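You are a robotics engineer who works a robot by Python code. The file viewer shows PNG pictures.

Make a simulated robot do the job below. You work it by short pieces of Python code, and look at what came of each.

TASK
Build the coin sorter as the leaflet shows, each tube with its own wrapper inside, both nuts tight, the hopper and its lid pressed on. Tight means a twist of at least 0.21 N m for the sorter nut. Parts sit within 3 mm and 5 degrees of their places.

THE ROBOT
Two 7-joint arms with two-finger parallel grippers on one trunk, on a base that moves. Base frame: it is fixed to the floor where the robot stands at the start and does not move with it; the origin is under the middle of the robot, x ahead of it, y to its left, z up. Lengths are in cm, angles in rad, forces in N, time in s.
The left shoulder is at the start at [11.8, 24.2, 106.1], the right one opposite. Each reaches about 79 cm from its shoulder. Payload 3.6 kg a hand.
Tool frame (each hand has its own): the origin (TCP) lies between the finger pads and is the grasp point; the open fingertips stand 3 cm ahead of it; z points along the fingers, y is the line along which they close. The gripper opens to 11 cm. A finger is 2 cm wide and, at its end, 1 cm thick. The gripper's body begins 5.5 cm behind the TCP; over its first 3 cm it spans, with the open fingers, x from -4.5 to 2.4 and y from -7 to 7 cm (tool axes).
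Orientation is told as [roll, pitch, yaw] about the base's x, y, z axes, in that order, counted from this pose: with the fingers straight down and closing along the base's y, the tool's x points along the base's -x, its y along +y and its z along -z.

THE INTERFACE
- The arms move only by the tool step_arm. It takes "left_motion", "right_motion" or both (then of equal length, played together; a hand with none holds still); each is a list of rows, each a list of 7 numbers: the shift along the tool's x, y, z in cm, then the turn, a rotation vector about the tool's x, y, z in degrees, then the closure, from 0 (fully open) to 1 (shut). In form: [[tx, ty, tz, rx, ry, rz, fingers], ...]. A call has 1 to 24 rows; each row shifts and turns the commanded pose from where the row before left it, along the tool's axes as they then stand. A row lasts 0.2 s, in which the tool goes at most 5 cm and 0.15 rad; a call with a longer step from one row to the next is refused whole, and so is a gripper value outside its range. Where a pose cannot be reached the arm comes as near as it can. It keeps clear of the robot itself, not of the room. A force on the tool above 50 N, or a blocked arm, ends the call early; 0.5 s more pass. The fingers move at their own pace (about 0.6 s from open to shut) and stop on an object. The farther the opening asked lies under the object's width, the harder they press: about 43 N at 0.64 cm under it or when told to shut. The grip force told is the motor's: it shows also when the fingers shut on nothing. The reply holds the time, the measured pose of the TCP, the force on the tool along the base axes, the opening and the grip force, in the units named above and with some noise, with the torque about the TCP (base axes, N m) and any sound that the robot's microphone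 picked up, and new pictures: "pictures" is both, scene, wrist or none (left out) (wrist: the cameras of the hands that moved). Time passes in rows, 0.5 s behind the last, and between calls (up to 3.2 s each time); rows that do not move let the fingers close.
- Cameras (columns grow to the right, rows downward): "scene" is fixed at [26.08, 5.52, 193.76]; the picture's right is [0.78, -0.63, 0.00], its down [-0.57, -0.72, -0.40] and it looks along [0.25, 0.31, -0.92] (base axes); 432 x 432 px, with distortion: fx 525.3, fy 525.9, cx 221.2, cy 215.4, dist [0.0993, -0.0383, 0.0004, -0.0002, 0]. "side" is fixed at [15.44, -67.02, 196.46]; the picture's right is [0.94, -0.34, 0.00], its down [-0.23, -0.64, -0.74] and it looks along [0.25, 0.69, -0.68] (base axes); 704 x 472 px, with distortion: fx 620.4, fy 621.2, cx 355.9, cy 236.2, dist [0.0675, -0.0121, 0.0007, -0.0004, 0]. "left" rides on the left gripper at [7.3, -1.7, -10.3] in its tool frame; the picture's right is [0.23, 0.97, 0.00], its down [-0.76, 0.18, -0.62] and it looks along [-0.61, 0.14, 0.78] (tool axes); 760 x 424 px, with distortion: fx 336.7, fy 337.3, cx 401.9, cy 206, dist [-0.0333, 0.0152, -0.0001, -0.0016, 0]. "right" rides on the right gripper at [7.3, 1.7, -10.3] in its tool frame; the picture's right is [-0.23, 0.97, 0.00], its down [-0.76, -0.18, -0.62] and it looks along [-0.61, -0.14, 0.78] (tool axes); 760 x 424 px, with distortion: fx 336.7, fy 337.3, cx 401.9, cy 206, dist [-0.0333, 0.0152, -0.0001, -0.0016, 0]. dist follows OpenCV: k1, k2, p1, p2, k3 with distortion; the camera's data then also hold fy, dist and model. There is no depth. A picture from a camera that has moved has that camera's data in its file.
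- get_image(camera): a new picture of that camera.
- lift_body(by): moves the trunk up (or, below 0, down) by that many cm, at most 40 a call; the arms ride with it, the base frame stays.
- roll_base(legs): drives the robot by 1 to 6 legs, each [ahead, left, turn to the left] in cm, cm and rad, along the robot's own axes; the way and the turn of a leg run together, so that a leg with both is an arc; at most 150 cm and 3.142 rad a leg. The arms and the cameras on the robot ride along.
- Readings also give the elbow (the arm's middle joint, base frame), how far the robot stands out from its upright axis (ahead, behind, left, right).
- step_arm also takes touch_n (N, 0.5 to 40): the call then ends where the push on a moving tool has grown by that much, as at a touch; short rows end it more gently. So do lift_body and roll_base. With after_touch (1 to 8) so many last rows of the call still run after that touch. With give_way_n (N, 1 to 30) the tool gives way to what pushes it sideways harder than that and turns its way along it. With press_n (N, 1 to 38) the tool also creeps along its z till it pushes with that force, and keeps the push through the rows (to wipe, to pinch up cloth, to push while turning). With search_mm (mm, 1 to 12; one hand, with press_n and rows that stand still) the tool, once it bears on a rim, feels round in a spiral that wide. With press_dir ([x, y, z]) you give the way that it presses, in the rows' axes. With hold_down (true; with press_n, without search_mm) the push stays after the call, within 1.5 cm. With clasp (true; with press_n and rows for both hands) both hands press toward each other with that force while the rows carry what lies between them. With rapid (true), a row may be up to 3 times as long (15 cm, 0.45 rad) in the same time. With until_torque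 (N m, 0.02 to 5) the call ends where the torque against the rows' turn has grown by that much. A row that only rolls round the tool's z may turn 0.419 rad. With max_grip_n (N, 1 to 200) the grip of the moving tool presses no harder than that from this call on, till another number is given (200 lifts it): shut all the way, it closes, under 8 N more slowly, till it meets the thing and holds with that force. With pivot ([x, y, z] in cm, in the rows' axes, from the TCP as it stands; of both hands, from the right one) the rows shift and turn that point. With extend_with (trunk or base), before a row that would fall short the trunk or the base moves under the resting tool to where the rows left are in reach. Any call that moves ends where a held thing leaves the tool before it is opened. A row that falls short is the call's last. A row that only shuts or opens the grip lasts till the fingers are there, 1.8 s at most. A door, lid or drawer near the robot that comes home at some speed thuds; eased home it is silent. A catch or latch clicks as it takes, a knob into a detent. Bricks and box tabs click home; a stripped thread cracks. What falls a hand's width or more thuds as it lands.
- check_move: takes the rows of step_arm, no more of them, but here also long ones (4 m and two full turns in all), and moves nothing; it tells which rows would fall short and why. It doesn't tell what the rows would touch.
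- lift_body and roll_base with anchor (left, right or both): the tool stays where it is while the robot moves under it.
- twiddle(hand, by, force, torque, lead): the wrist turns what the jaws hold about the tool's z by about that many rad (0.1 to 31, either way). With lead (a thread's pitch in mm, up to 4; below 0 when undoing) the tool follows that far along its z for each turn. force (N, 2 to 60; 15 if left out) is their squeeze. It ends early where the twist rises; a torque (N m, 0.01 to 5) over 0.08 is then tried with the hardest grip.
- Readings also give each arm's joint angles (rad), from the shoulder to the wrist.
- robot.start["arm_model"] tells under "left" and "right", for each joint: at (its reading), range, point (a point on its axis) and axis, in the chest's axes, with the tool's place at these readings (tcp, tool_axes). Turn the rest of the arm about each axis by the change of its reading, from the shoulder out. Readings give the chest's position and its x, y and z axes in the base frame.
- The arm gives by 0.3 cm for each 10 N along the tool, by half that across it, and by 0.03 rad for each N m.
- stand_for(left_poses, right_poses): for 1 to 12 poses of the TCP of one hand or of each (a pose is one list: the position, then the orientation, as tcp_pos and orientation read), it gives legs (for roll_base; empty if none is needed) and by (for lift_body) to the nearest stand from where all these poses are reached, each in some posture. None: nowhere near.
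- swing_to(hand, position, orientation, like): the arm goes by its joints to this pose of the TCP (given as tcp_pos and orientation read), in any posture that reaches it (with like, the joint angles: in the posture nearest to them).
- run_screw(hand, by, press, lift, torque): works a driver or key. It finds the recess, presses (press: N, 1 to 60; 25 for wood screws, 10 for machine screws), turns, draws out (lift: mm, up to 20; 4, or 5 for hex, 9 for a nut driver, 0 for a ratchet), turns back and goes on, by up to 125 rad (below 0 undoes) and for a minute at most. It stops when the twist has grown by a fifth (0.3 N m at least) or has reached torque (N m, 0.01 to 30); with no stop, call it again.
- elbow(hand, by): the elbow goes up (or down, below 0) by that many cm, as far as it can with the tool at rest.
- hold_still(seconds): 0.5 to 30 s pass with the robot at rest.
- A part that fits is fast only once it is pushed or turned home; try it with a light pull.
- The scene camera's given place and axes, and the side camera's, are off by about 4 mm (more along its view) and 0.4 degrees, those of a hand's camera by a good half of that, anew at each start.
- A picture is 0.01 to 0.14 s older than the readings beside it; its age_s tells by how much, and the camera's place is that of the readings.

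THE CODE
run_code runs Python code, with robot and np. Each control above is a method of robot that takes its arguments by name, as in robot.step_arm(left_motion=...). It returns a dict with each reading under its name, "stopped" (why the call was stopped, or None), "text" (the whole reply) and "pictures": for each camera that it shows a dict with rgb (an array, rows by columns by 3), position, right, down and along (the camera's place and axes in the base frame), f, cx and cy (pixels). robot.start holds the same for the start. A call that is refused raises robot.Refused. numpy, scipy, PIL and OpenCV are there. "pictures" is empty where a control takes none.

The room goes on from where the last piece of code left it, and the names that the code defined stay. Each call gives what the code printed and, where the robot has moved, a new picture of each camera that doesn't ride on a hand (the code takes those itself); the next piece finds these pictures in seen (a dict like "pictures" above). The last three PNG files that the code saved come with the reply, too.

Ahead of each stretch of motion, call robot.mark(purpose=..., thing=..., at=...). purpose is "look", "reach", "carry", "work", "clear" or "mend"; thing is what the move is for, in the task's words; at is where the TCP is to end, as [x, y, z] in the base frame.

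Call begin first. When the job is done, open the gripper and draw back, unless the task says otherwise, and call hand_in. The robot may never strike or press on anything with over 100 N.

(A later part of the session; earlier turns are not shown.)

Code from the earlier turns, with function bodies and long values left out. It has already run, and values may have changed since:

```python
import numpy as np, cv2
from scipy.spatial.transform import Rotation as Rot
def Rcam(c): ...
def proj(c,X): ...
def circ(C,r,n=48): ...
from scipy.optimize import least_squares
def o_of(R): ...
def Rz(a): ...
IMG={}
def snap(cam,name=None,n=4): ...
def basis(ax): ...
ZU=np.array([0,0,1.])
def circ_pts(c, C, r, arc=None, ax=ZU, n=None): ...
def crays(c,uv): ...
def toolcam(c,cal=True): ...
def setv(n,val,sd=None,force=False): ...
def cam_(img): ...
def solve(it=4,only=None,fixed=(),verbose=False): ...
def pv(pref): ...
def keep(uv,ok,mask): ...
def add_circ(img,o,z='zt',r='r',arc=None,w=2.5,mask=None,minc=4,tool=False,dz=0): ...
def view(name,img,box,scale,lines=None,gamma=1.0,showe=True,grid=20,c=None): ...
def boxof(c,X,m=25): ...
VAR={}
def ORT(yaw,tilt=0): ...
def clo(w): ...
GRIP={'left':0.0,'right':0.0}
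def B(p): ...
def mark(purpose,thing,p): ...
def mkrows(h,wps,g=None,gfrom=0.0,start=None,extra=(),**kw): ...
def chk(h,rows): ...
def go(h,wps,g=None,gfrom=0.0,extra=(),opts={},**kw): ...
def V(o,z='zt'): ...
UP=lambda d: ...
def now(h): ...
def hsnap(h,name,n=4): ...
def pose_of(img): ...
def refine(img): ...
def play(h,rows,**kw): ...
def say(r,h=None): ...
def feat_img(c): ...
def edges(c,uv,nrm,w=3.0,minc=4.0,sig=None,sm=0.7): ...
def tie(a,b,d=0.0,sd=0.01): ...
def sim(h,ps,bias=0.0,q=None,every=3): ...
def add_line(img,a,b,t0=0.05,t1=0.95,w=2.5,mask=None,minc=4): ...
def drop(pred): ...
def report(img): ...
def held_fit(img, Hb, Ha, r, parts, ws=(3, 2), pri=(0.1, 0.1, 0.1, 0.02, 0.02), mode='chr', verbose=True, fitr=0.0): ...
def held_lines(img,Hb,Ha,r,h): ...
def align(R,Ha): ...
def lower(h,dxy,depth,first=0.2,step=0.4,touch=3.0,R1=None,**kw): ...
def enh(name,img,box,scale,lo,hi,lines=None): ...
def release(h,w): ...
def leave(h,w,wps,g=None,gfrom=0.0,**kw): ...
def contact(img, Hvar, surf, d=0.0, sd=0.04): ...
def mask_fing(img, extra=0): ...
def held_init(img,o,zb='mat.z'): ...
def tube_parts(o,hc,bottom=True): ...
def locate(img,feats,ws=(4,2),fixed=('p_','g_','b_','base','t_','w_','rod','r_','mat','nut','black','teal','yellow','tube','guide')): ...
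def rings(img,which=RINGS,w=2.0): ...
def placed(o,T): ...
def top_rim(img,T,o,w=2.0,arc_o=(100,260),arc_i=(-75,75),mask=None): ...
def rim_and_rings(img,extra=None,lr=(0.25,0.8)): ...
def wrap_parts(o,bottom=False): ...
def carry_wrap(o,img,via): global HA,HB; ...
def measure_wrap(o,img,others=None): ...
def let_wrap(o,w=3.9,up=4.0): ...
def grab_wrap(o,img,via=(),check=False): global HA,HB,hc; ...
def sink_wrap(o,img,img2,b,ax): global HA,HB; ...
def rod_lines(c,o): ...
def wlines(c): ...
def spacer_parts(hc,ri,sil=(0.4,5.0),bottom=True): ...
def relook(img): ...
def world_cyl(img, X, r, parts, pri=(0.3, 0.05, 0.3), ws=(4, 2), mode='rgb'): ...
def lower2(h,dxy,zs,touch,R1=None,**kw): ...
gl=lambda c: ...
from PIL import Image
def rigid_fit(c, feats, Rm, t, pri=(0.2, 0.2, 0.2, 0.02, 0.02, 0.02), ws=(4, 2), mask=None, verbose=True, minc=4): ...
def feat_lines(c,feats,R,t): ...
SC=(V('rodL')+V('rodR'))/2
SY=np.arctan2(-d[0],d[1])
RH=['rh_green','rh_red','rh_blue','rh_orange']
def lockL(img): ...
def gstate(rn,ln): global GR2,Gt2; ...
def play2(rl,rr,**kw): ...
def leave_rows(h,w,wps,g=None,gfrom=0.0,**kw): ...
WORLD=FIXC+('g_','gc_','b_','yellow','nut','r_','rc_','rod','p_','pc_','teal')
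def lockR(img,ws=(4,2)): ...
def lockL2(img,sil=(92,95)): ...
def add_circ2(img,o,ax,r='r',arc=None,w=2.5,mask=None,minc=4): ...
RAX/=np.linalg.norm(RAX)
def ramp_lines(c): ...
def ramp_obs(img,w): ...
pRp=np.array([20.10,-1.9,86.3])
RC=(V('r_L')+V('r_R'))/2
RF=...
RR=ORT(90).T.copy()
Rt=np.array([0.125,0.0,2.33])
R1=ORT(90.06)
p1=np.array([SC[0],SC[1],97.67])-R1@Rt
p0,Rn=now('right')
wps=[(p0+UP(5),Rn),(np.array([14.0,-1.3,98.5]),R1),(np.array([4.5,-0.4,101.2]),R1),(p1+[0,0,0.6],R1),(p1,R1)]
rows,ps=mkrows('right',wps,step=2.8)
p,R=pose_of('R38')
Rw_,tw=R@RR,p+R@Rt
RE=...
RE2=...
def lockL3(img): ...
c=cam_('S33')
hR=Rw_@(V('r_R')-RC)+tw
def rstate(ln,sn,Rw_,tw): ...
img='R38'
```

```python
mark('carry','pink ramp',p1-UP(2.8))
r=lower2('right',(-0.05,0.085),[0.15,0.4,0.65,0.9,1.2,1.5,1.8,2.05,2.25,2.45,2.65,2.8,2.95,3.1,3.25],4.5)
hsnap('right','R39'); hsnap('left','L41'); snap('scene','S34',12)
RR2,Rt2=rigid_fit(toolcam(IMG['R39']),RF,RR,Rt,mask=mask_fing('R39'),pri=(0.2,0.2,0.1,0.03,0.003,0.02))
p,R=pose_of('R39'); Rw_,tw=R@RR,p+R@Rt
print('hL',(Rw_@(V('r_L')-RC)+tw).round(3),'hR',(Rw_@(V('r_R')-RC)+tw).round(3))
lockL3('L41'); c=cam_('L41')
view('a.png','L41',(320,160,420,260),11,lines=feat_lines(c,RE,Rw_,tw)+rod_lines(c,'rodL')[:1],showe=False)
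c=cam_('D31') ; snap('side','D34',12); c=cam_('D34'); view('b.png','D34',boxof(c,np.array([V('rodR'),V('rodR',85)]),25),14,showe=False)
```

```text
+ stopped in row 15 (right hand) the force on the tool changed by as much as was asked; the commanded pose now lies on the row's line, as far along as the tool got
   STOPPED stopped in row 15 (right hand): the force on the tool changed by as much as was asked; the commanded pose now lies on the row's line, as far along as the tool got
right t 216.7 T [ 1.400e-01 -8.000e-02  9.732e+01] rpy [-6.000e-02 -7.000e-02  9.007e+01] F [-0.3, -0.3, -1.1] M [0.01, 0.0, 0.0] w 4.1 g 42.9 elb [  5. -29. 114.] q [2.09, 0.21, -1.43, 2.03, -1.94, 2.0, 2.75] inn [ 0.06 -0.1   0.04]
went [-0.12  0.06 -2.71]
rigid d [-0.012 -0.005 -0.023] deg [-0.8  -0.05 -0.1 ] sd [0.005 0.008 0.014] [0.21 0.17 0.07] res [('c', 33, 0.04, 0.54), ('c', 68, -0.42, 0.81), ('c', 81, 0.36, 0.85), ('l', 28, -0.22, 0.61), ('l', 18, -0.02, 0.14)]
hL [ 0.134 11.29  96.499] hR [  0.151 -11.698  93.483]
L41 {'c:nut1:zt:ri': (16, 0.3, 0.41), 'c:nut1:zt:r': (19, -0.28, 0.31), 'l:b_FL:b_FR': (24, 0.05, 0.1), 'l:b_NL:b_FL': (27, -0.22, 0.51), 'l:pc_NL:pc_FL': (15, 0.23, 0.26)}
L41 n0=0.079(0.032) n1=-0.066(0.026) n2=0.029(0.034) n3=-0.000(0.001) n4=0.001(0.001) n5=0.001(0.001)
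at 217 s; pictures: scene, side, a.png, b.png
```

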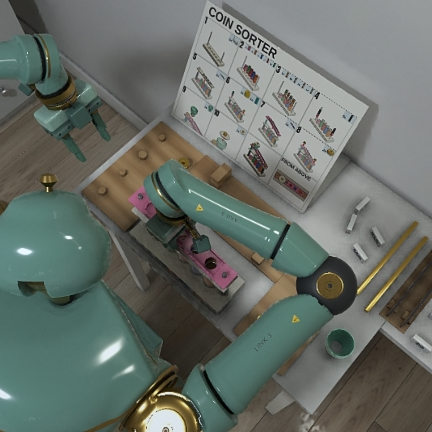

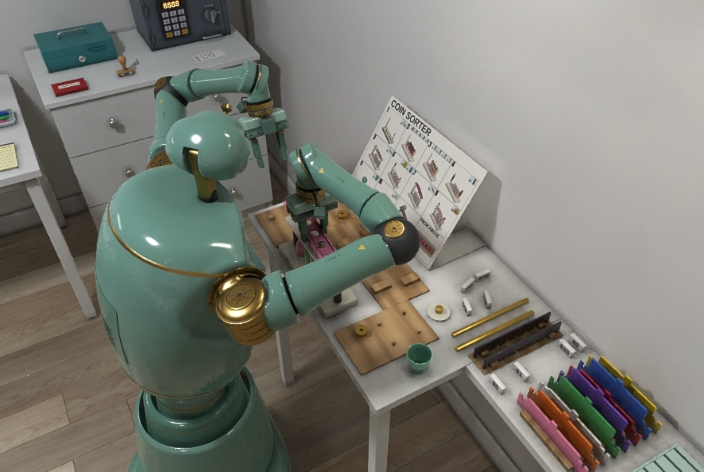

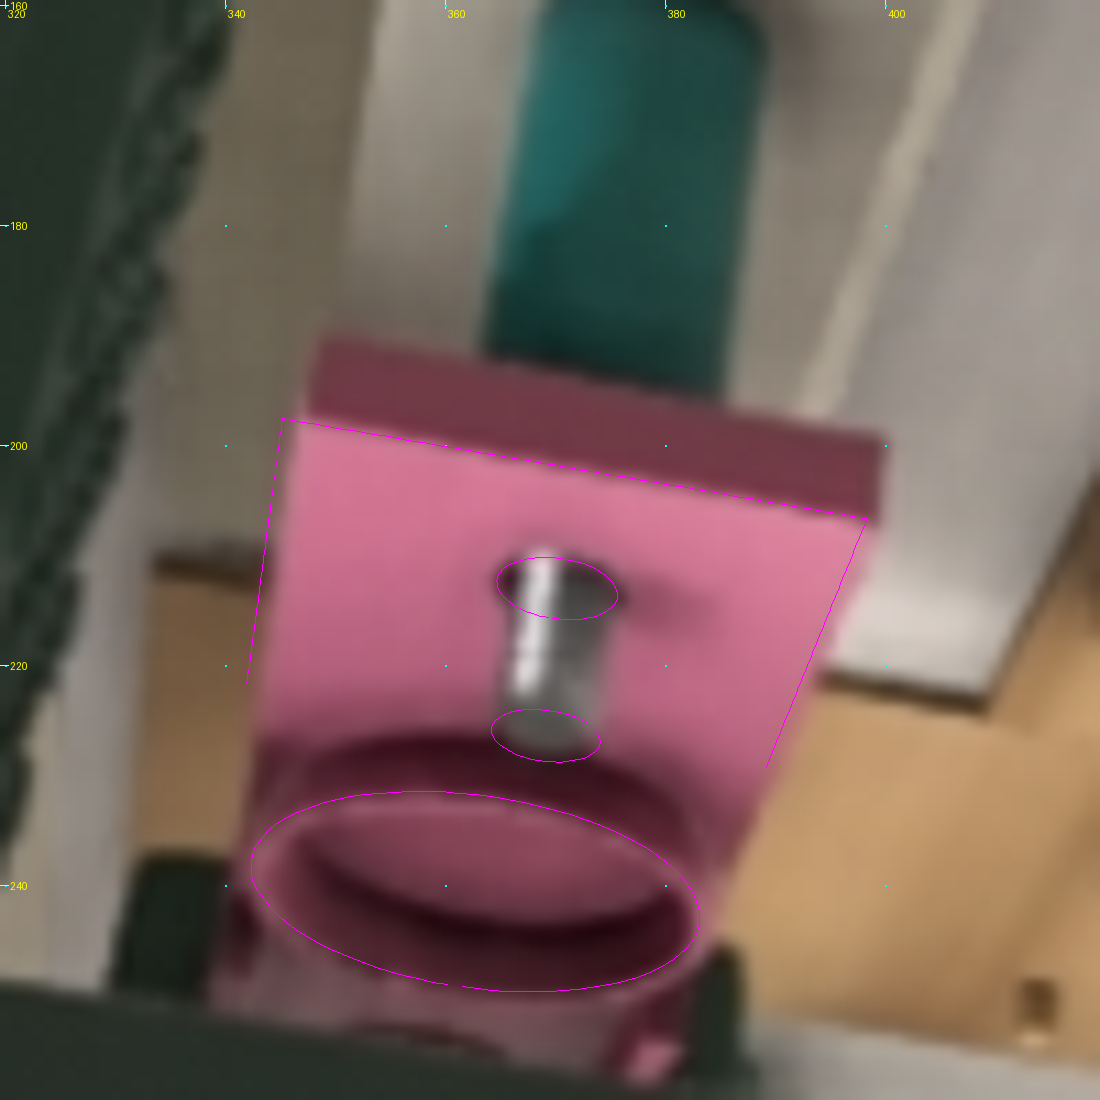

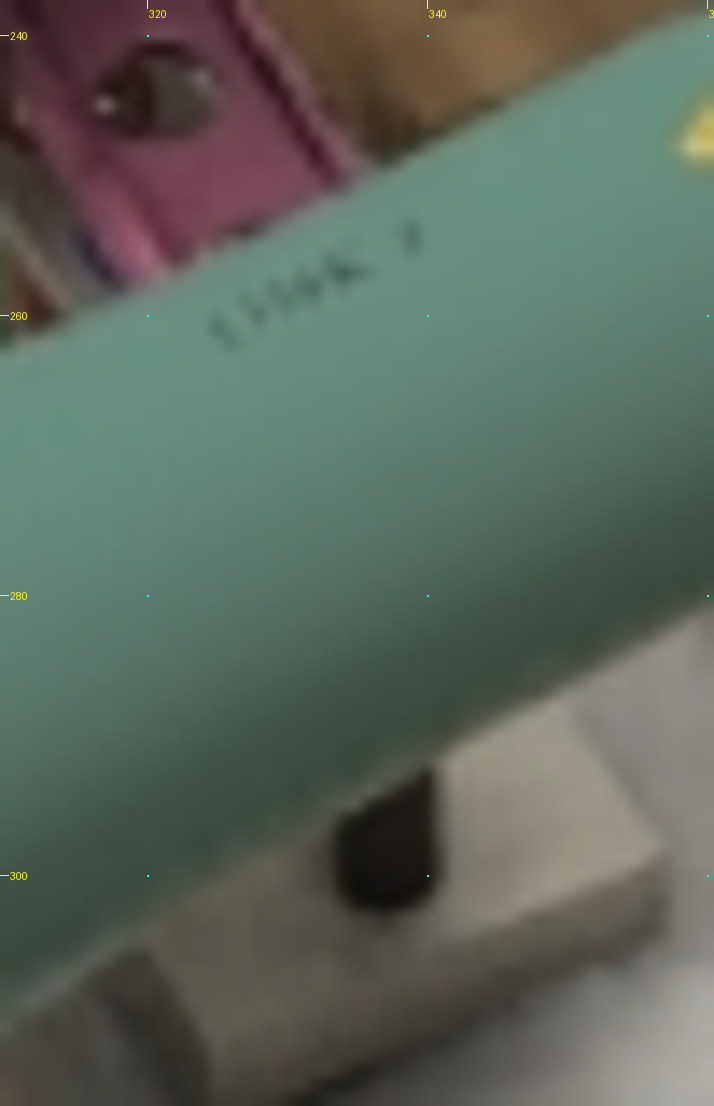

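```python
src='''
def ngon_feats(r,h,ang,n=12,mode='rgb',t=0.15):
    P=[np.array([r*np.cos(ang+2*np.pi*i/n),r*np.sin(ang+2*np.pi*i/n),h]) for i in range(n+1)]
    return [('l',P[i]+t*(P[i+1]-P[i]),P[i+1]-t*(P[i+1]-P[i]),mode) for i in range(n)]
def ngon_fit(c,X,ax=ZU,r=1.47,arc=None,mask=None,w=3,pri=(0.2,0.2),ex=None):
    # top outline of the nut in the plane through X: centre, radius and angle of a corner
    e1,e2,ax=basis(ax) if ex is None else (ex,np.cross(ax,ex),ax)
    uv,nr=circ_pts(c,X,r,arc,ax,140); e=keep(*edges(c,uv,nr,w),mask); xy=crays(c,e)@Rcam(c)
    t=((X-c['position'])@ax)/(xy@ax); Q=c['position']+xy*t[:,None]-X; Q=np.c_[Q@e1,Q@e2]; best=None
    for a0 in np.radians([0,10,20]):
        def F(x):
            q=Q-x[:2]; th=(np.arctan2(q[:,1],q[:,0])-x[3])%(np.pi/6)-np.pi/12
            return np.r_[(np.linalg.norm(q,axis=1)*np.cos(th)-x[2])/0.02,x[:2]/np.array(pri)]
        s=least_squares(F,[0,0,r,a0],loss='cauchy')
        if best is None or s.cost<best.cost: best=s
    x=best.x; return X+x[0]*e1+x[1]*e2,x[2],np.degrees(x[3])%30,best.cost/len(Q)
'''
open('lib13.py','w').write(src); exec(src)
print(basis(ZU))
print('nut2',ngon_fit(cam_('R31'),V('nut2'),mask=mask_fing('R31')),V('nut2'))
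print('nut1',ngon_fit(cam_('L31'),V('nut1')),V('nut1'))
print('nut1',ngon_fit(cam_('R34'),V('nut1')),ngon_fit(cam_('L41'),V('nut1')))
c=cam_('R31'); X,r_,a,_=ngon_fit(c,V('nut2'),mask=mask_fing('R31'))
view('a.png','R31',(455,75,555,170),11,lines=feat_lines(c,ngon_feats(r_/np.cos(np.pi/12),0,np.radians(a))+ngon_feats(r_/np.cos(np.pi/12),-1.0,np.radians(a))+[('c',np.zeros(3),0.4,ZU,None,'rgb')],np.eye(3),X),showe=False)
c=cam_('L31'); X,r_,a,_=ngon_fit(c,V('nut1'))
view('b.png','L31',(630,160,730,240),11,lines=feat_lines(c,ngon_feats(r_/np.cos(np.pi/12),0,np.radians(a))+ngon_feats(r_/np.cos(np.pi/12),-1.0,np.radians(a))+[('c',np.zeros(3),0.4,ZU,None,'rgb')],np.eye(3),X),showe=False)
```

```text
(array([1., 0., 0.]), array([0., 1., 0.]), array([0., 0., 1.]))
nut2 (array([  0.96824307, -22.14776301,  81.9481375 ]), np.float64(1.419317585589976), np.float64(2.3283178828120015), np.float64(0.20195062890008492)) [  0.98419272 -22.16530432  81.9481375 ]
nut1 (array([16.84333431, 16.7885175 , 81.95751606]), np.float64(1.4829027488557032), np.float64(16.571538029311096), np.float64(0.576943727387542)) [16.85072085 16.8453887  81.95751606]
nut1 (array([16.84454469, 16.84840104, 81.95751606]), np.float64(1.4735081250274848), np.float64(12.485022133640337), np.float64(0.4047078800975334)) (array([16.85735924, 16.83608993, 81.95751606]), np.float64(1.4474244311416553), np.float64(14.575180244209028), np.float64(0.34967668691154846))
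at 217 s; pictures: a.png, b.png
```

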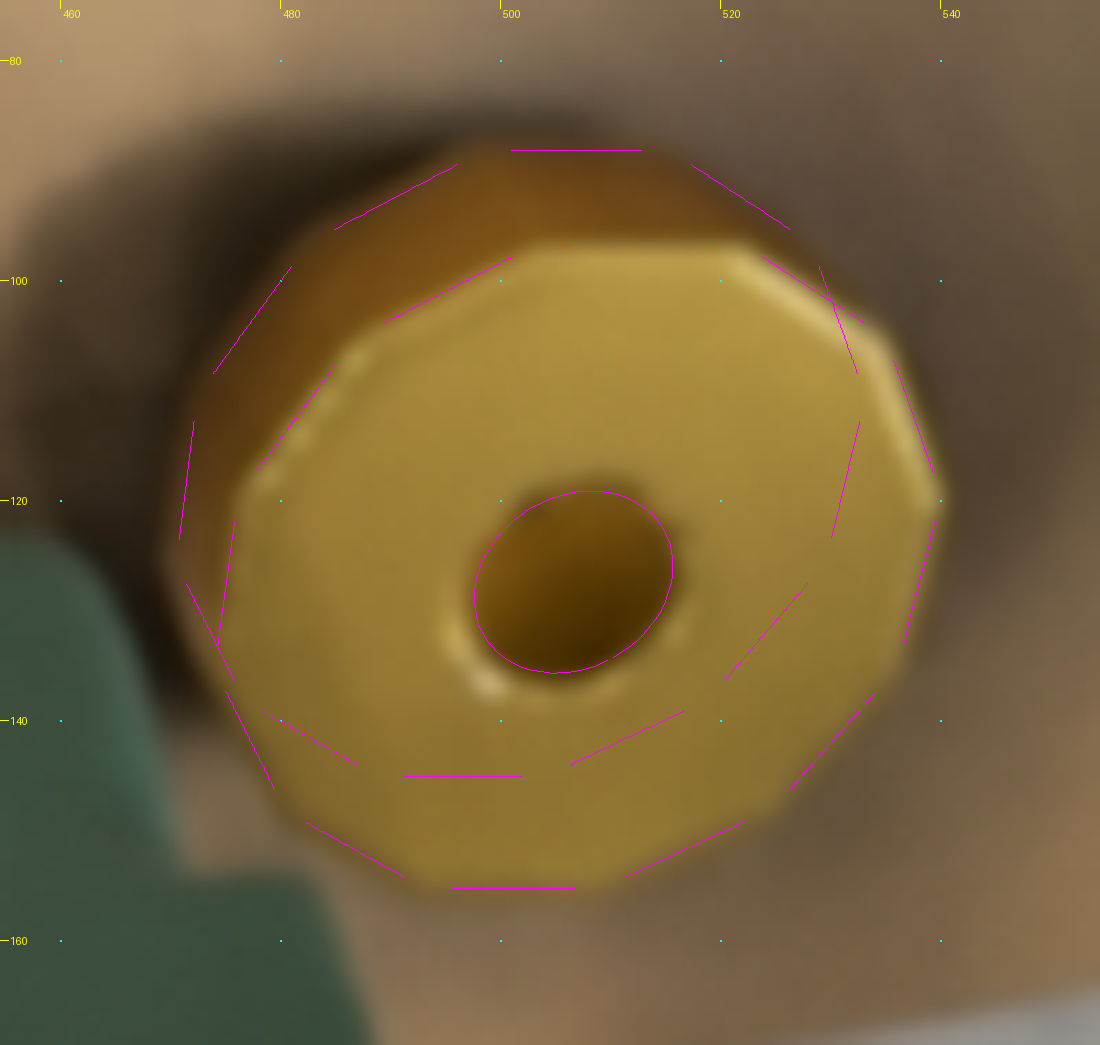

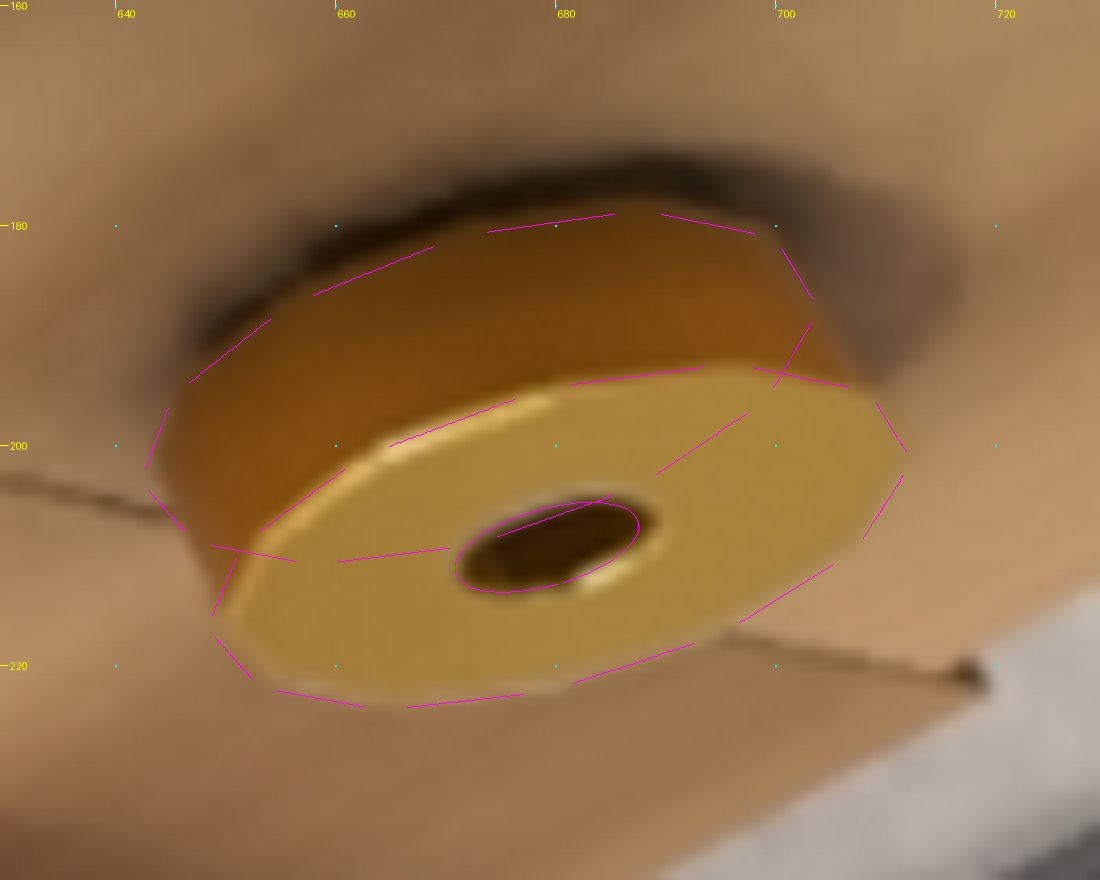

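```python
p,R=now('right'); RN2=ORT(107.3); N2=np.array([0.975,-22.155,81.95]); pN2=N2+UP(3-0.85)
mark('clear','pink ramp',p+[0,-3,4.3])
wps=[(p+[0,-0.5,3.8],R),(np.array([0.5,-14,100.5]),ORT(97)),(pN2+[0,0,12],RN2),(pN2+UP(2.5),RN2)]
rows,ps=leave_rows('right',5.8,wps,g=clo(4.5),gfrom=0.55); print(np.round([q[0] for q in ps],1)); assert chk('right',rows)
mark('reach','right brass nut',pN2)
r=play('right',rows)
hsnap('right','R40'); hsnap('left','L42'); snap('scene','S35',8); snap('side','D35',8)
img='R40'; c=cam_(img); X,r_,a,co=ngon_fit(c,N2,mask=mask_fing(img),w=4); print(X,r_,a,co)
view('a.png',img,(320,40,500,200),7,lines=feat_lines(c,ngon_feats(r_/np.cos(np.pi/12),0,np.radians(a)),np.eye(3),X),showe=False)
c=cam_('D35'); view('b.png','D35',boxof(c,np.array([V('rodR'),V('rodR',81),V('rodL')]),25),8,showe=False)
```

```text
[[ 1.000e-01 -2.000e-01  9.850e+01]
 [ 2.000e-01 -1.300e+00  1.008e+02]
 [ 2.000e-01 -4.500e+00  1.009e+02]
 [ 3.000e-01 -7.900e+00  1.008e+02]
 [ 4.000e-01 -1.130e+01  1.006e+02]
 [ 5.000e-01 -1.460e+01  1.001e+02]
 [ 7.000e-01 -1.770e+01  9.850e+01]
 [ 9.000e-01 -2.070e+01  9.690e+01]
 [ 1.000e+00 -2.210e+01  9.430e+01]
 [ 1.000e+00 -2.220e+01  9.090e+01]
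 [ 1.000e+00 -2.220e+01  8.770e+01]
 [ 1.000e+00 -2.220e+01  8.660e+01]]
right t 219.9 T [  1.08 -22.08  86.53] rpy [ -0.33  -0.14 107.32] F [-0.1, 0.0, 0.6] M [0.02, -0.01, -0.02] w 4.5 g 0.0 elb [ -7. -50. 107.] q [1.89, 1.03, -1.64, 2.44, -2.17, 1.85, 2.09] inn [ 0.12  0.09 -0.09]
[  1.0092095  -22.10925099  81.95      ] 1.4631992762085226 1.5811058550038901 0.26136698522106694
at 220 s; pictures: scene, side, a.png, b.png
```

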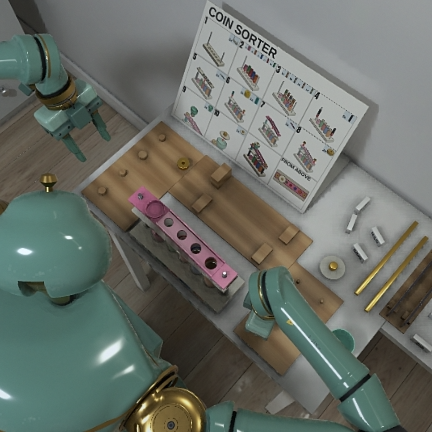

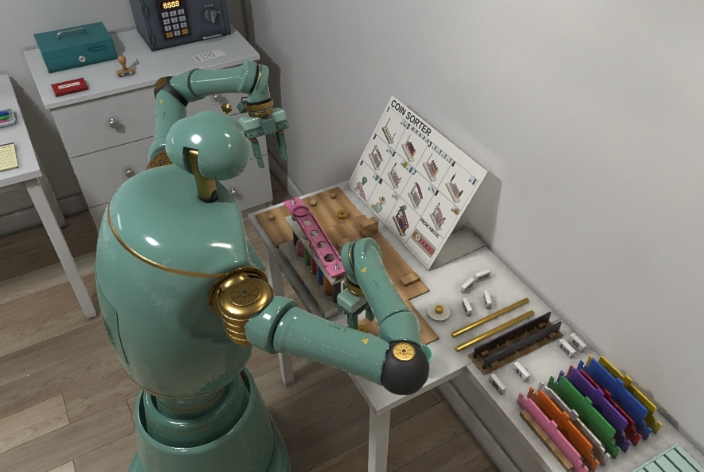

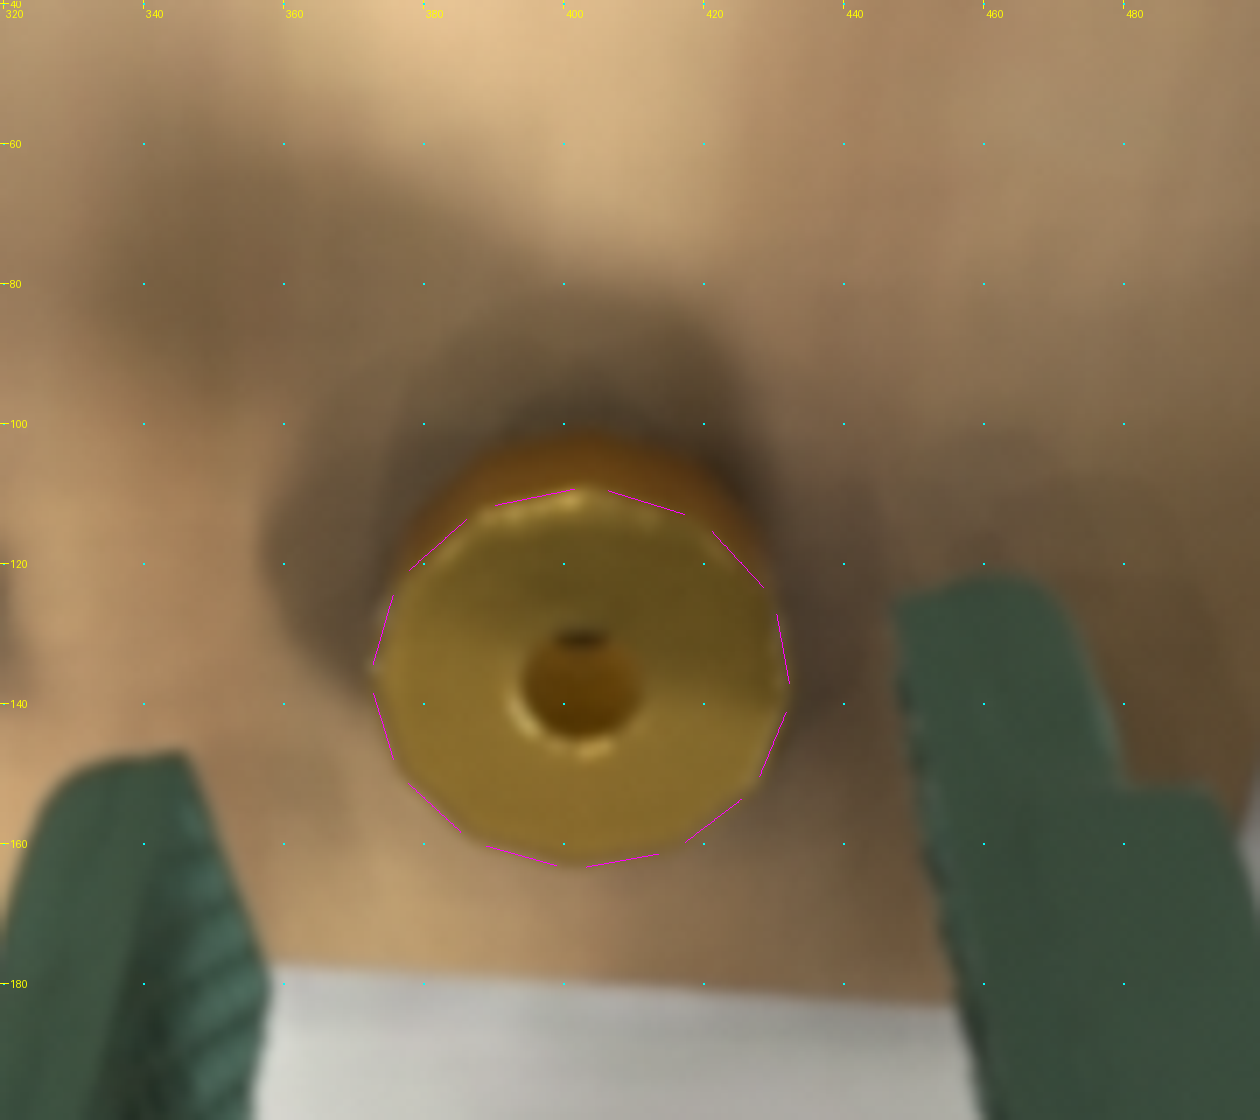

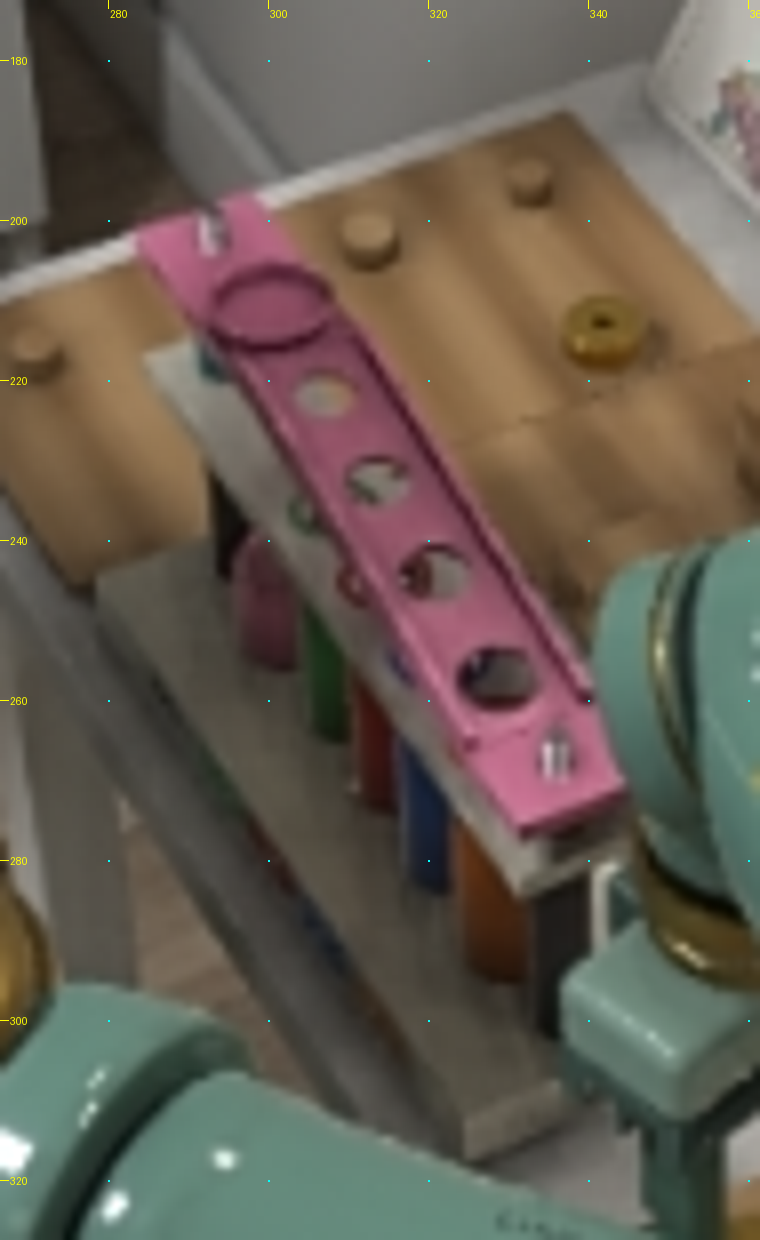

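```python
pN2=X+UP(2.15); RN2=ORT(106.9); mark('reach','right brass nut',pN2)
r=go('right',[(pN2,RN2)],extra=[GRIP['right'],1.0],opts=dict(max_grip_n=20),step=1.5)
hsnap('right','R41'); img='R41'; p,R=pose_of(img); c=toolcam(IMG[img])
NA=R.T@ZU; NT=R.T@(X-p); print(NT,NA)
NT,r_,a,co=ngon_fit(c,NT,NA,mask=mask_fing(img),w=4,ex=np.cross([0,1,0],NA)/np.linalg.norm(np.cross([0,1,0],NA))); print(NT,r_,a,co)
NB,NA2=held_fit(img,NT-1.43*NA,NA,1.5,[('circ',1.43,None,0.43)],pri=(0.1,0.1,0.01,0.001,0.001),mode='rgb')
view('a.png',img,(330,80,480,230),7,lines=[circ_pts(c,NT,1.5,None,NA,90)[0],circ_pts(c,NT,0.42,None,NA,90)[0]],c=c,showe=False)
# the ramp's features in its placed position
RP=np.array([SC[0],SC[1],94.97]); dr=V('r_L')-V('r_R'); RwR=Rz(SY-np.arctan2(-dr[0],dr[1]))
VAR['rh_orange.u'],VAR['rh_orange.v'],VAR['rh_orange.zt'],VAR['rh_orange.r']=20.10,-9.90,82.80,1.22
for n in RH+['r_L','r_R','rc_FR','rc_NR','rc_FL','rc_NL','rr_FL','rr_FR','rr_NL','rr_NR','ring']:
    Xn=RwR@(V(n)-RC)+RP; m='m'+n
    for k,x in zip(['u','v','zt'],Xn): setv(f'{m}.{k}',x,0.04,force=True)
    for k in ('r','ri'):
        if f'{n}.{k}' in VAR: setv(f'{m}.{k}',VAR[f'{n}.{k}'],0.01,force=True)
WORLD=WORLD+('mr','rh_','rr_','ring')
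print(V('mr_L'),V('mr_R'),V('mring'))
```

```text
6 rows -> [  1.01 -22.11  84.1 ]
   + left_mean force [-0.07, 0.02, -0.07]
   + right_mean force [-0.11, 0.0, 0.19]
right t 222.5 T [  1.03 -22.11  84.11] rpy [3.3000e-01 1.0000e-02 1.0722e+02] F [-0.4, -0.3, -0.3] M [-0.01, 0.01, 0.03] w 2.81 g 21.4 elb [ -7. -50. 106.] q [1.86, 1.02, -1.7, 2.43, -2.22, 1.8, 2.11] inn [ 0.03 -0.01  0.03]
[-0.01066444  0.00257924  2.16371743] [ 1.06204011e-04  5.69670116e-03 -9.99983768e-01]
[-0.07880281 -0.0177789   2.16359422] 1.4614473449447323 13.259630754441815 0.18674426177282905
held: d [ 0.012  0.014 -0.   ] tilt deg [-0.  0.] r 1.5 res [('circ', 0.05, 0.41)]
[ 0.20436477 11.31198143 96.46470391] [  0.22758069 -11.67958204  93.47529609] [ 0.1686102   7.13537941 97.09069767]
at 222 s; pictures: scene, side, a.png
```

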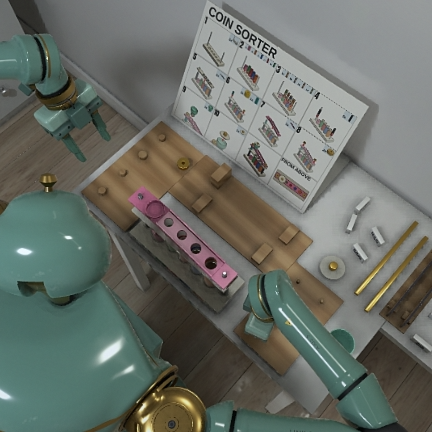

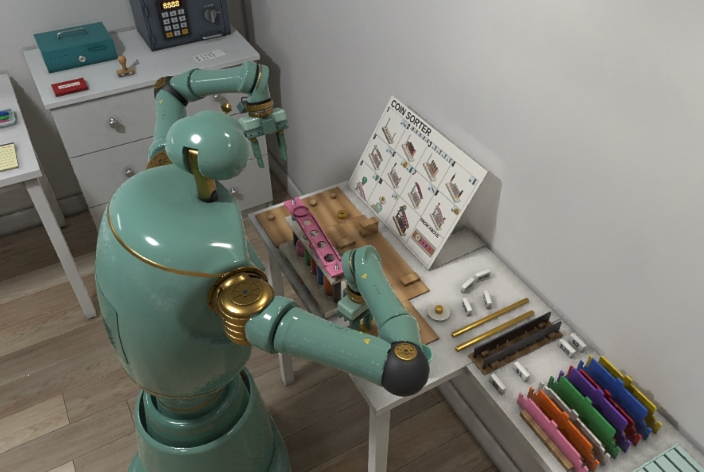

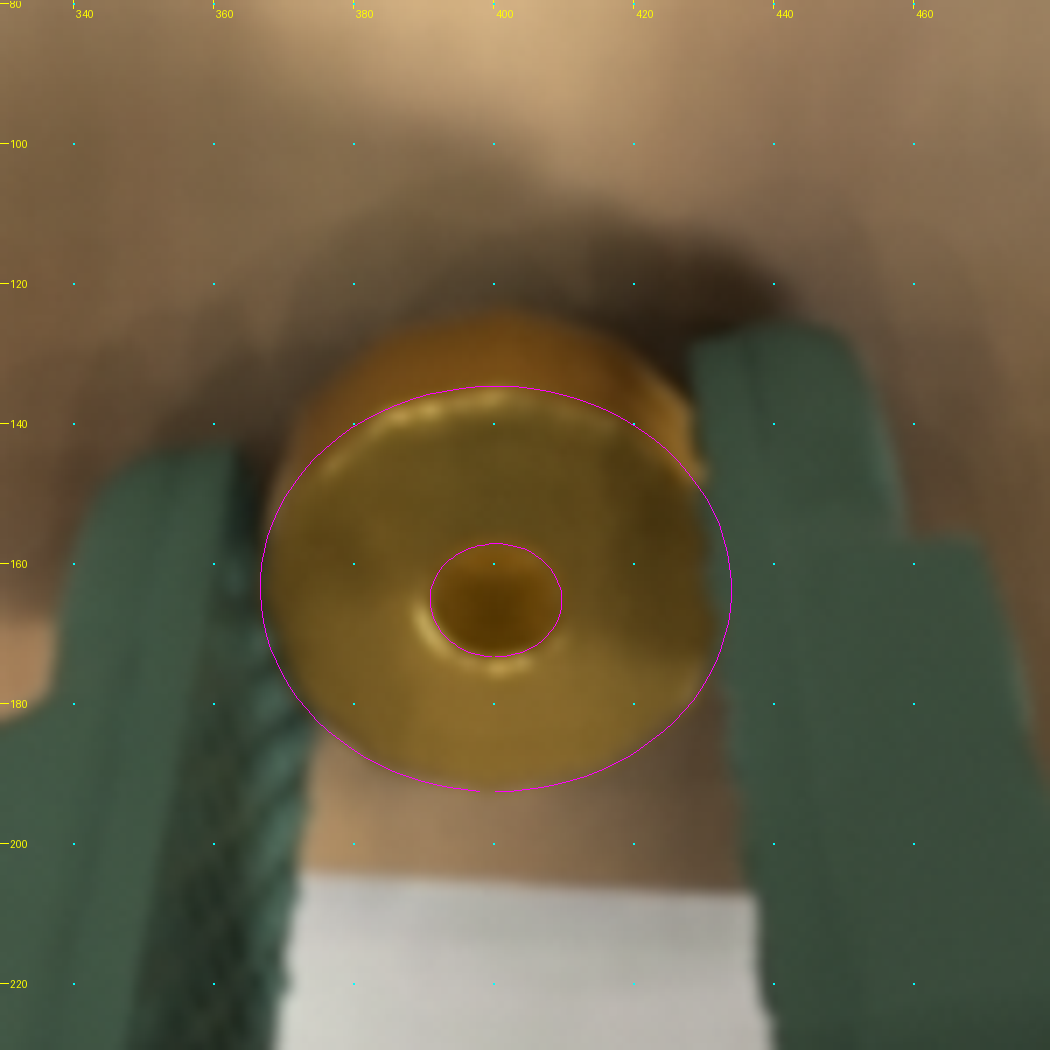

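```python
NT=np.array([-0.07,-0.005,2.16]); R1=ORT(225)
p1=V('rodR')+UP(0.6+1.43)-R1@NT; p0,Rn=now('right'); print(p1)
mark('carry','right brass nut',p1-UP(0.7))
wps=[(p0+UP(6.5),Rn),(np.array([0.7,-18.5,100.5]),ORT(170)),(p1+UP(1.5),R1),(p1,R1)]
rows,ps=mkrows('right',wps,rot=0.14); print(np.round([np.r_[q[0],np.degrees(o_of(q[1])[2])] for q in ps],1))
r=go('right',wps,rot=0.14)
hsnap('right','R42'); img='R42'
def mramp_lines(c):
    L=[proj(c,np.linspace(V(a),V(b),30)[-10:]) for a,b in [('mrr_FL','mrr_FR'),('mrr_NL','mrr_NR')]]+[proj(c,np.linspace(V(a),V(b),10)) for a,b in [('mrc_NR','mrc_FR'),('pc_NR','pc_FR'),('b_NR','b_FR')]]
    L+=[circ_pts(c,V('mrh_orange'),VAR['mrh_orange.r'],None,RAX,60)[0]]+[proj(c,circ(V('mr_R'),0.45)),proj(c,circ(V('rodR'),0.38))]
    return L
view('a.png',img,(230,0,600,270),4,lines=mramp_lines(cam_(img)),showe=False)
```

```text
[  0.28061494 -11.63485632  98.95204485]
[[   1.   -22.1   85.2  107.2]
 [   1.   -22.1   88.3  107.3]
 [   1.   -22.    91.   110.1]
 [   1.   -21.5   92.2  117.6]
 [   0.9  -21.1   93.5  125.4]
 [   0.9  -20.6   94.7  133.2]
 [   0.9  -20.2   95.9  140.9]
 [   0.8  -19.7   97.1  148.7]
 [   0.8  -19.3   98.4  156.5]
 [   0.7  -18.8   99.6  164.3]
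 [   0.7  -18.2  100.4  172. ]
 [   0.6  -17.3  100.5  179.8]
 [   0.6  -16.3  100.5 -172.4]
 [   0.5  -15.3  100.5 -164.6]
 [   0.4  -14.4  100.5 -156.8]
 [   0.4  -13.4  100.5 -149.1]
 [   0.3  -12.4  100.5 -141.3]
 [   0.3  -11.7   99.8 -135.6]
 [   0.3  -11.6   99.  -135. ]]
19 rows -> [  0.28 -11.63  98.95]
right t 226.7 T [  0.29 -11.69  98.95] rpy [ 9.0000e-02  7.0000e-02 -1.3534e+02] F [0.7, -0.3, -1.2] M [-0.02, 0.01, 0.03] w 2.83 g 21.3 elb [ -0. -41. 117.] q [2.26, 0.62, -1.52, 2.27, -1.76, 1.92, 0.25] inn [ 0.01 -0.07 -0.  ]
at 227 s; pictures: scene, side, a.png
```

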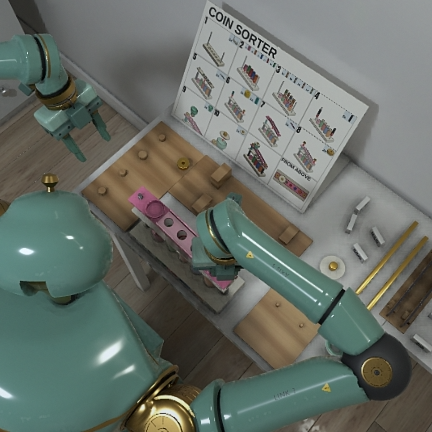

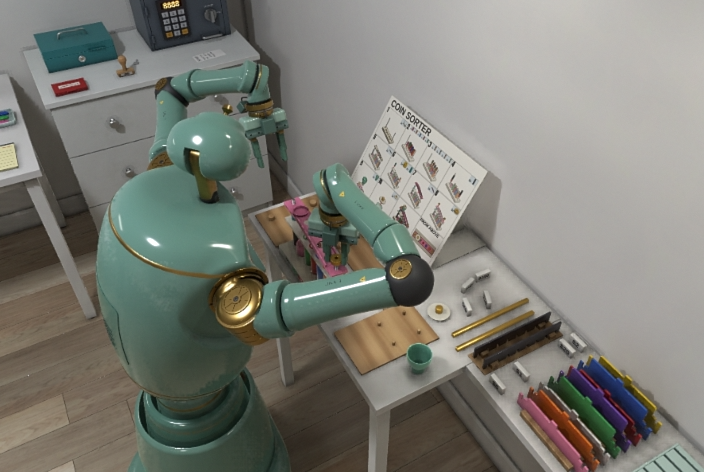

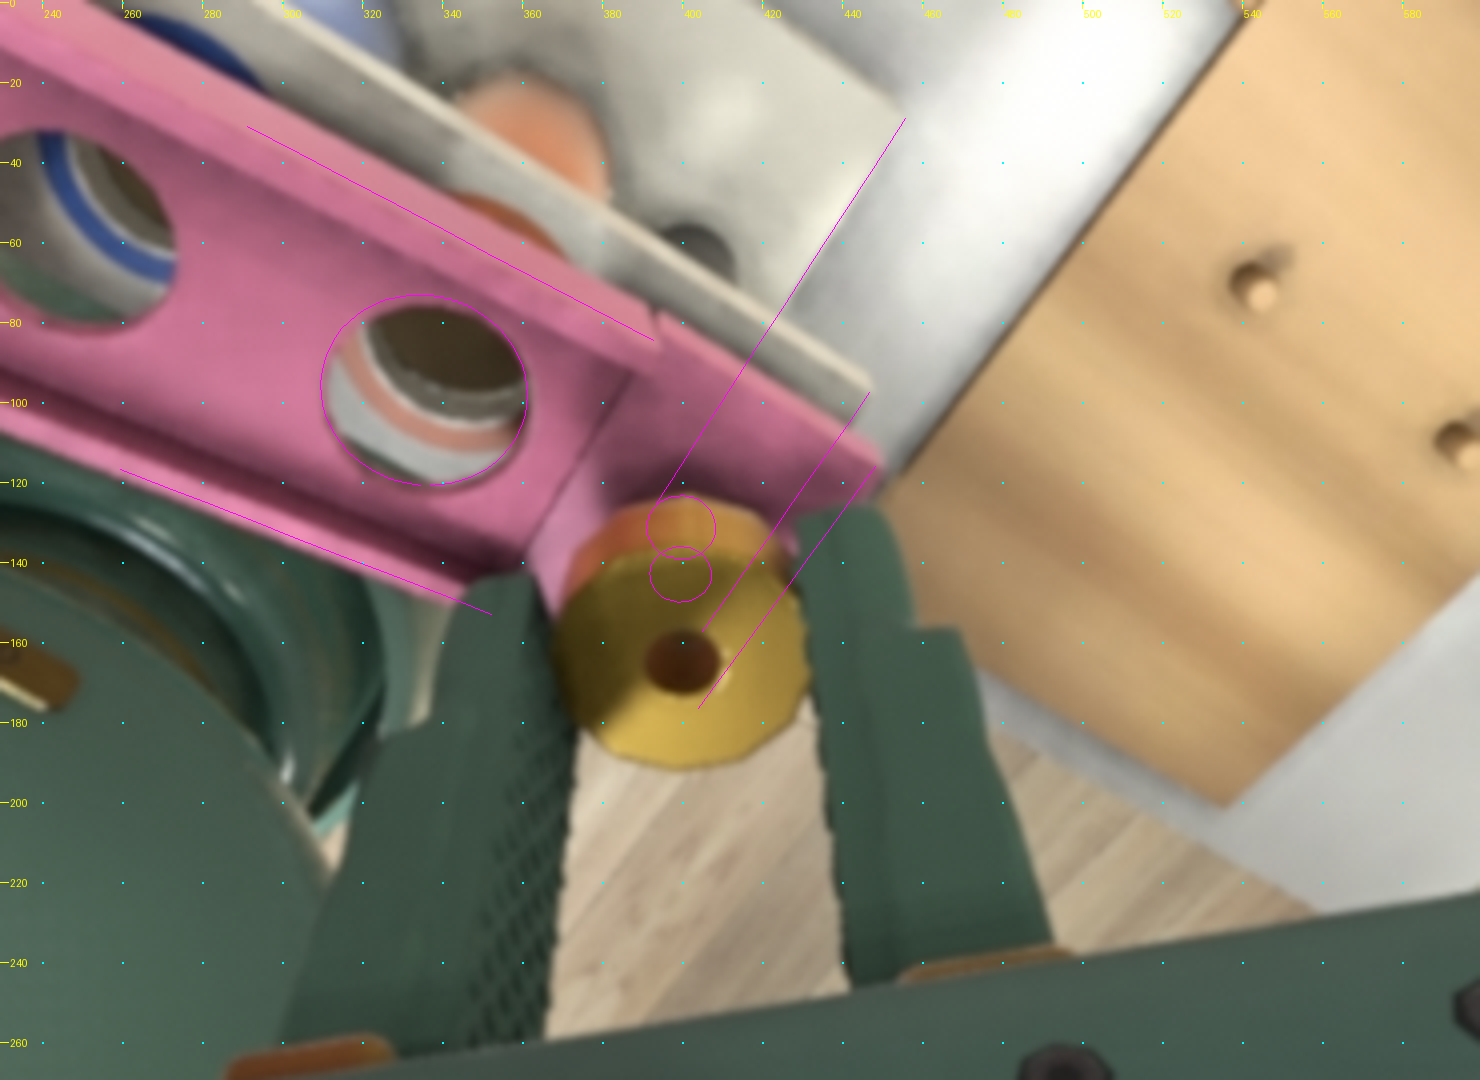

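```python
img='R42'; mk=mask_fing(img)
for w in (4,2):
    add_line(img,'b_FR','b_FL',0.01,0.3,w=w); add_line(img,'b_FR','b_NR',0.03,0.42,w=w); add_line(img,'pc_FR','pc_NR',0.03,0.25,w=w)
    add_line(img,'mrr_NR','mrr_NL',0.08,0.6,w=w,mask=mk); add_line(img,'mrr_FR','mrr_FL',0.03,0.6,w=1.5,mask=mk); add_line(img,'mrc_FR','mrc_NR',0.02,0.1,w=w)
    add_line(img,'pc_FR','pc_FL',0.01,0.4,w=w)
    add_circ2(img,'mrh_blue',RAX,w=w,arc=(-100,100)); add_circ2(img,'mrh_orange',RAX,w=w,arc=(-100,100))
    solve(3,only=lambda k:k[0]==img,fixed=WORLD)
report(img); pv(img); p,R=pose_of(img)
c=toolcam(IMG[img]); NT2,r_,a,co=ngon_fit(c,NT,-ZU,mask=mk,w=3,ex=np.array([1.,0,0])); print(NT2,r_,a,co)
print(p+R@(NT+[0,0,1.43]),V('rodR'),np.degrees(R[:2,2]))
view('a.png',img,(200,0,520,220),4.5,lines=mramp_lines(cam_(img)))
```

```text
R42 {'l:b_FR:b_FL': (13, 1.07, 1.05), 'l:b_FR:b_NR': (16, 0.56, 0.66), 'l:pc_FR:pc_NR': (4, 0.59, 0.85), 'l:mrr_NR:mrr_NL': (50, -0.25, 0.57), 'l:mrr_FR:mrr_FL': (46, -0.12, 0.26), 'l:mrc_FR:mrc_NR': (4, -0.64, 0.76), 'l:pc_FR:pc_FL': (49, 0.88, 0.82), 'c2:mrh_blue:r': (38, -0.01, 0.41), 'c2:mrh_orange:r': (41, -0.58, 0.61)}
R42 n0=-0.071(0.016) n1=-0.154(0.014) n2=-0.008(0.014) n3=-0.004(0.001) n4=-0.001(0.001) n5=0.002(0.001)
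[-0.08537307 -0.03293743  2.16      ] 1.471601230612486 15.009059669438297 0.23202717553500496
[  0.26109474 -11.64104119  95.30145834] [  0.22758193 -11.68081826  94.76204485] [-0.0632801  -0.18048262]
at 227 s; pictures: a.png
```

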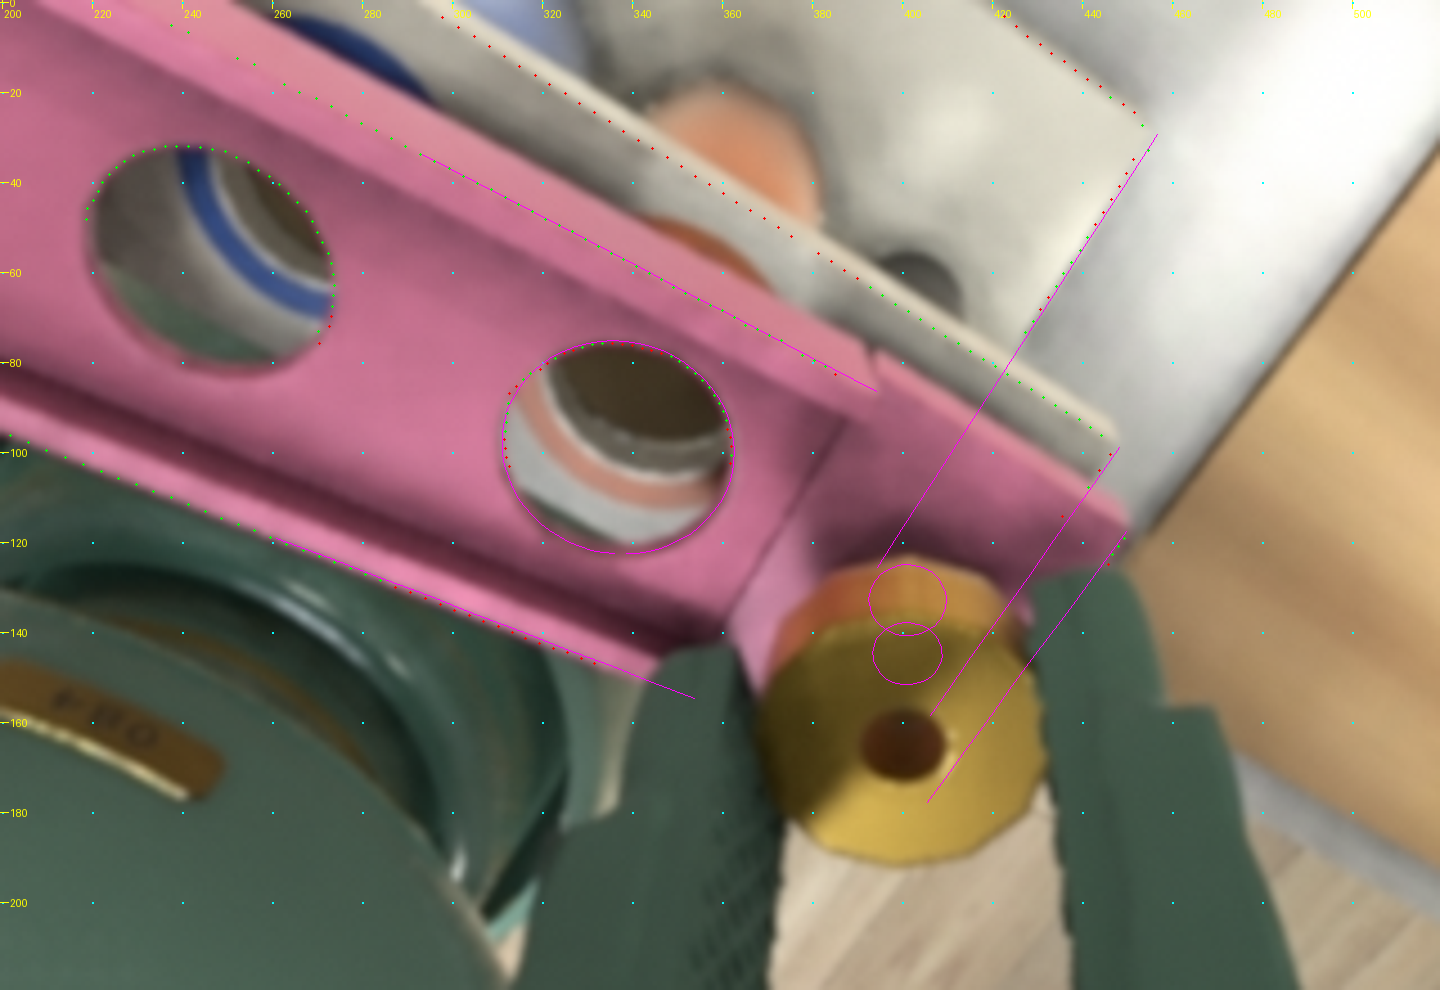

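```python
mark('carry','right brass nut',p1-UP(0.8))
z0=now('right')[0][2]
r=lower2('right',(-0.02,0.0),[0.2,0.4,0.55,0.7,0.85,1.0,1.15,1.3,1.45,1.6,1.75],3.0)
hsnap('right','R43'); img='R43'; mk=mask_fing(img)
def lockN(img,ws=(4,2)):
    mk=mask_fing(img)
    for w in ws:
        add_line(img,'b_FR','b_FL',0.01,0.3,w=w); add_line(img,'b_FR','b_NR',0.03,0.42,w=w); add_line(img,'pc_FR','pc_NR',0.03,0.25,w=w,mask=mk)
        add_line(img,'mrr_NR','mrr_NL',0.08,0.6,w=w,mask=mk); add_line(img,'mrr_FR','mrr_FL',0.03,0.6,w=1.5,mask=mk); add_line(img,'mrc_FR','mrc_NR',0.02,0.1,w=w,mask=mk)
        add_line(img,'pc_FR','pc_FL',0.01,0.4,w=w)
        add_circ2(img,'mrh_blue',RAX,w=w,arc=(-100,100)); add_circ2(img,'mrh_orange',RAX,w=w,arc=(-100,100))
        solve(3,only=lambda k:k[0]==img,fixed=WORLD)
    return pose_of(img)
p,R=lockN(img)
c=toolcam(IMG[img]); NT2,r_,a,co=ngon_fit(c,NT,-ZU,mask=mk,w=3,ex=np.array([1.,0,0])); print(NT2,r_,a,co)
print(p+R@(NT+[0,0,1.43]),V('rodR'),np.degrees(R[:2,2]))
view('a.png',img,(300,40,500,220),6,showe=False)
```

```text
+ stopped in row 10 (right hand) the force on the tool changed by as much as was asked; the commanded pose now lies on the row's line, as far along as the tool got
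   STOPPED stopped in row 10 (right hand): the force on the tool changed by as much as was asked; the commanded pose now lies on the row's line, as far along as the tool got
right t 229.2 T [  0.25 -11.65  97.49] rpy [ 1.9000e-01  1.0000e-01 -1.3531e+02] F [0.8, 1.7, 0.4] M [-0.02, -0.08, 0.04] w 2.79 g 20.5 elb [ -0. -41. 116.] q [2.23, 0.63, -1.56, 2.29, -1.78, 1.87, 0.28] inn [ 0.01 -0.07 -0.  ]
went [-0.03  0.04 -1.46]
[-0.09793682 -0.03024319  2.16      ] 1.4625423427955648 12.308808205458329 0.23243705047830093
[  0.26656036 -11.63836678  93.92685473] [  0.22758193 -11.68081826  94.76204485] [ 0.01287733 -0.25401939]
at 229 s; pictures: scene, side, a.png
```

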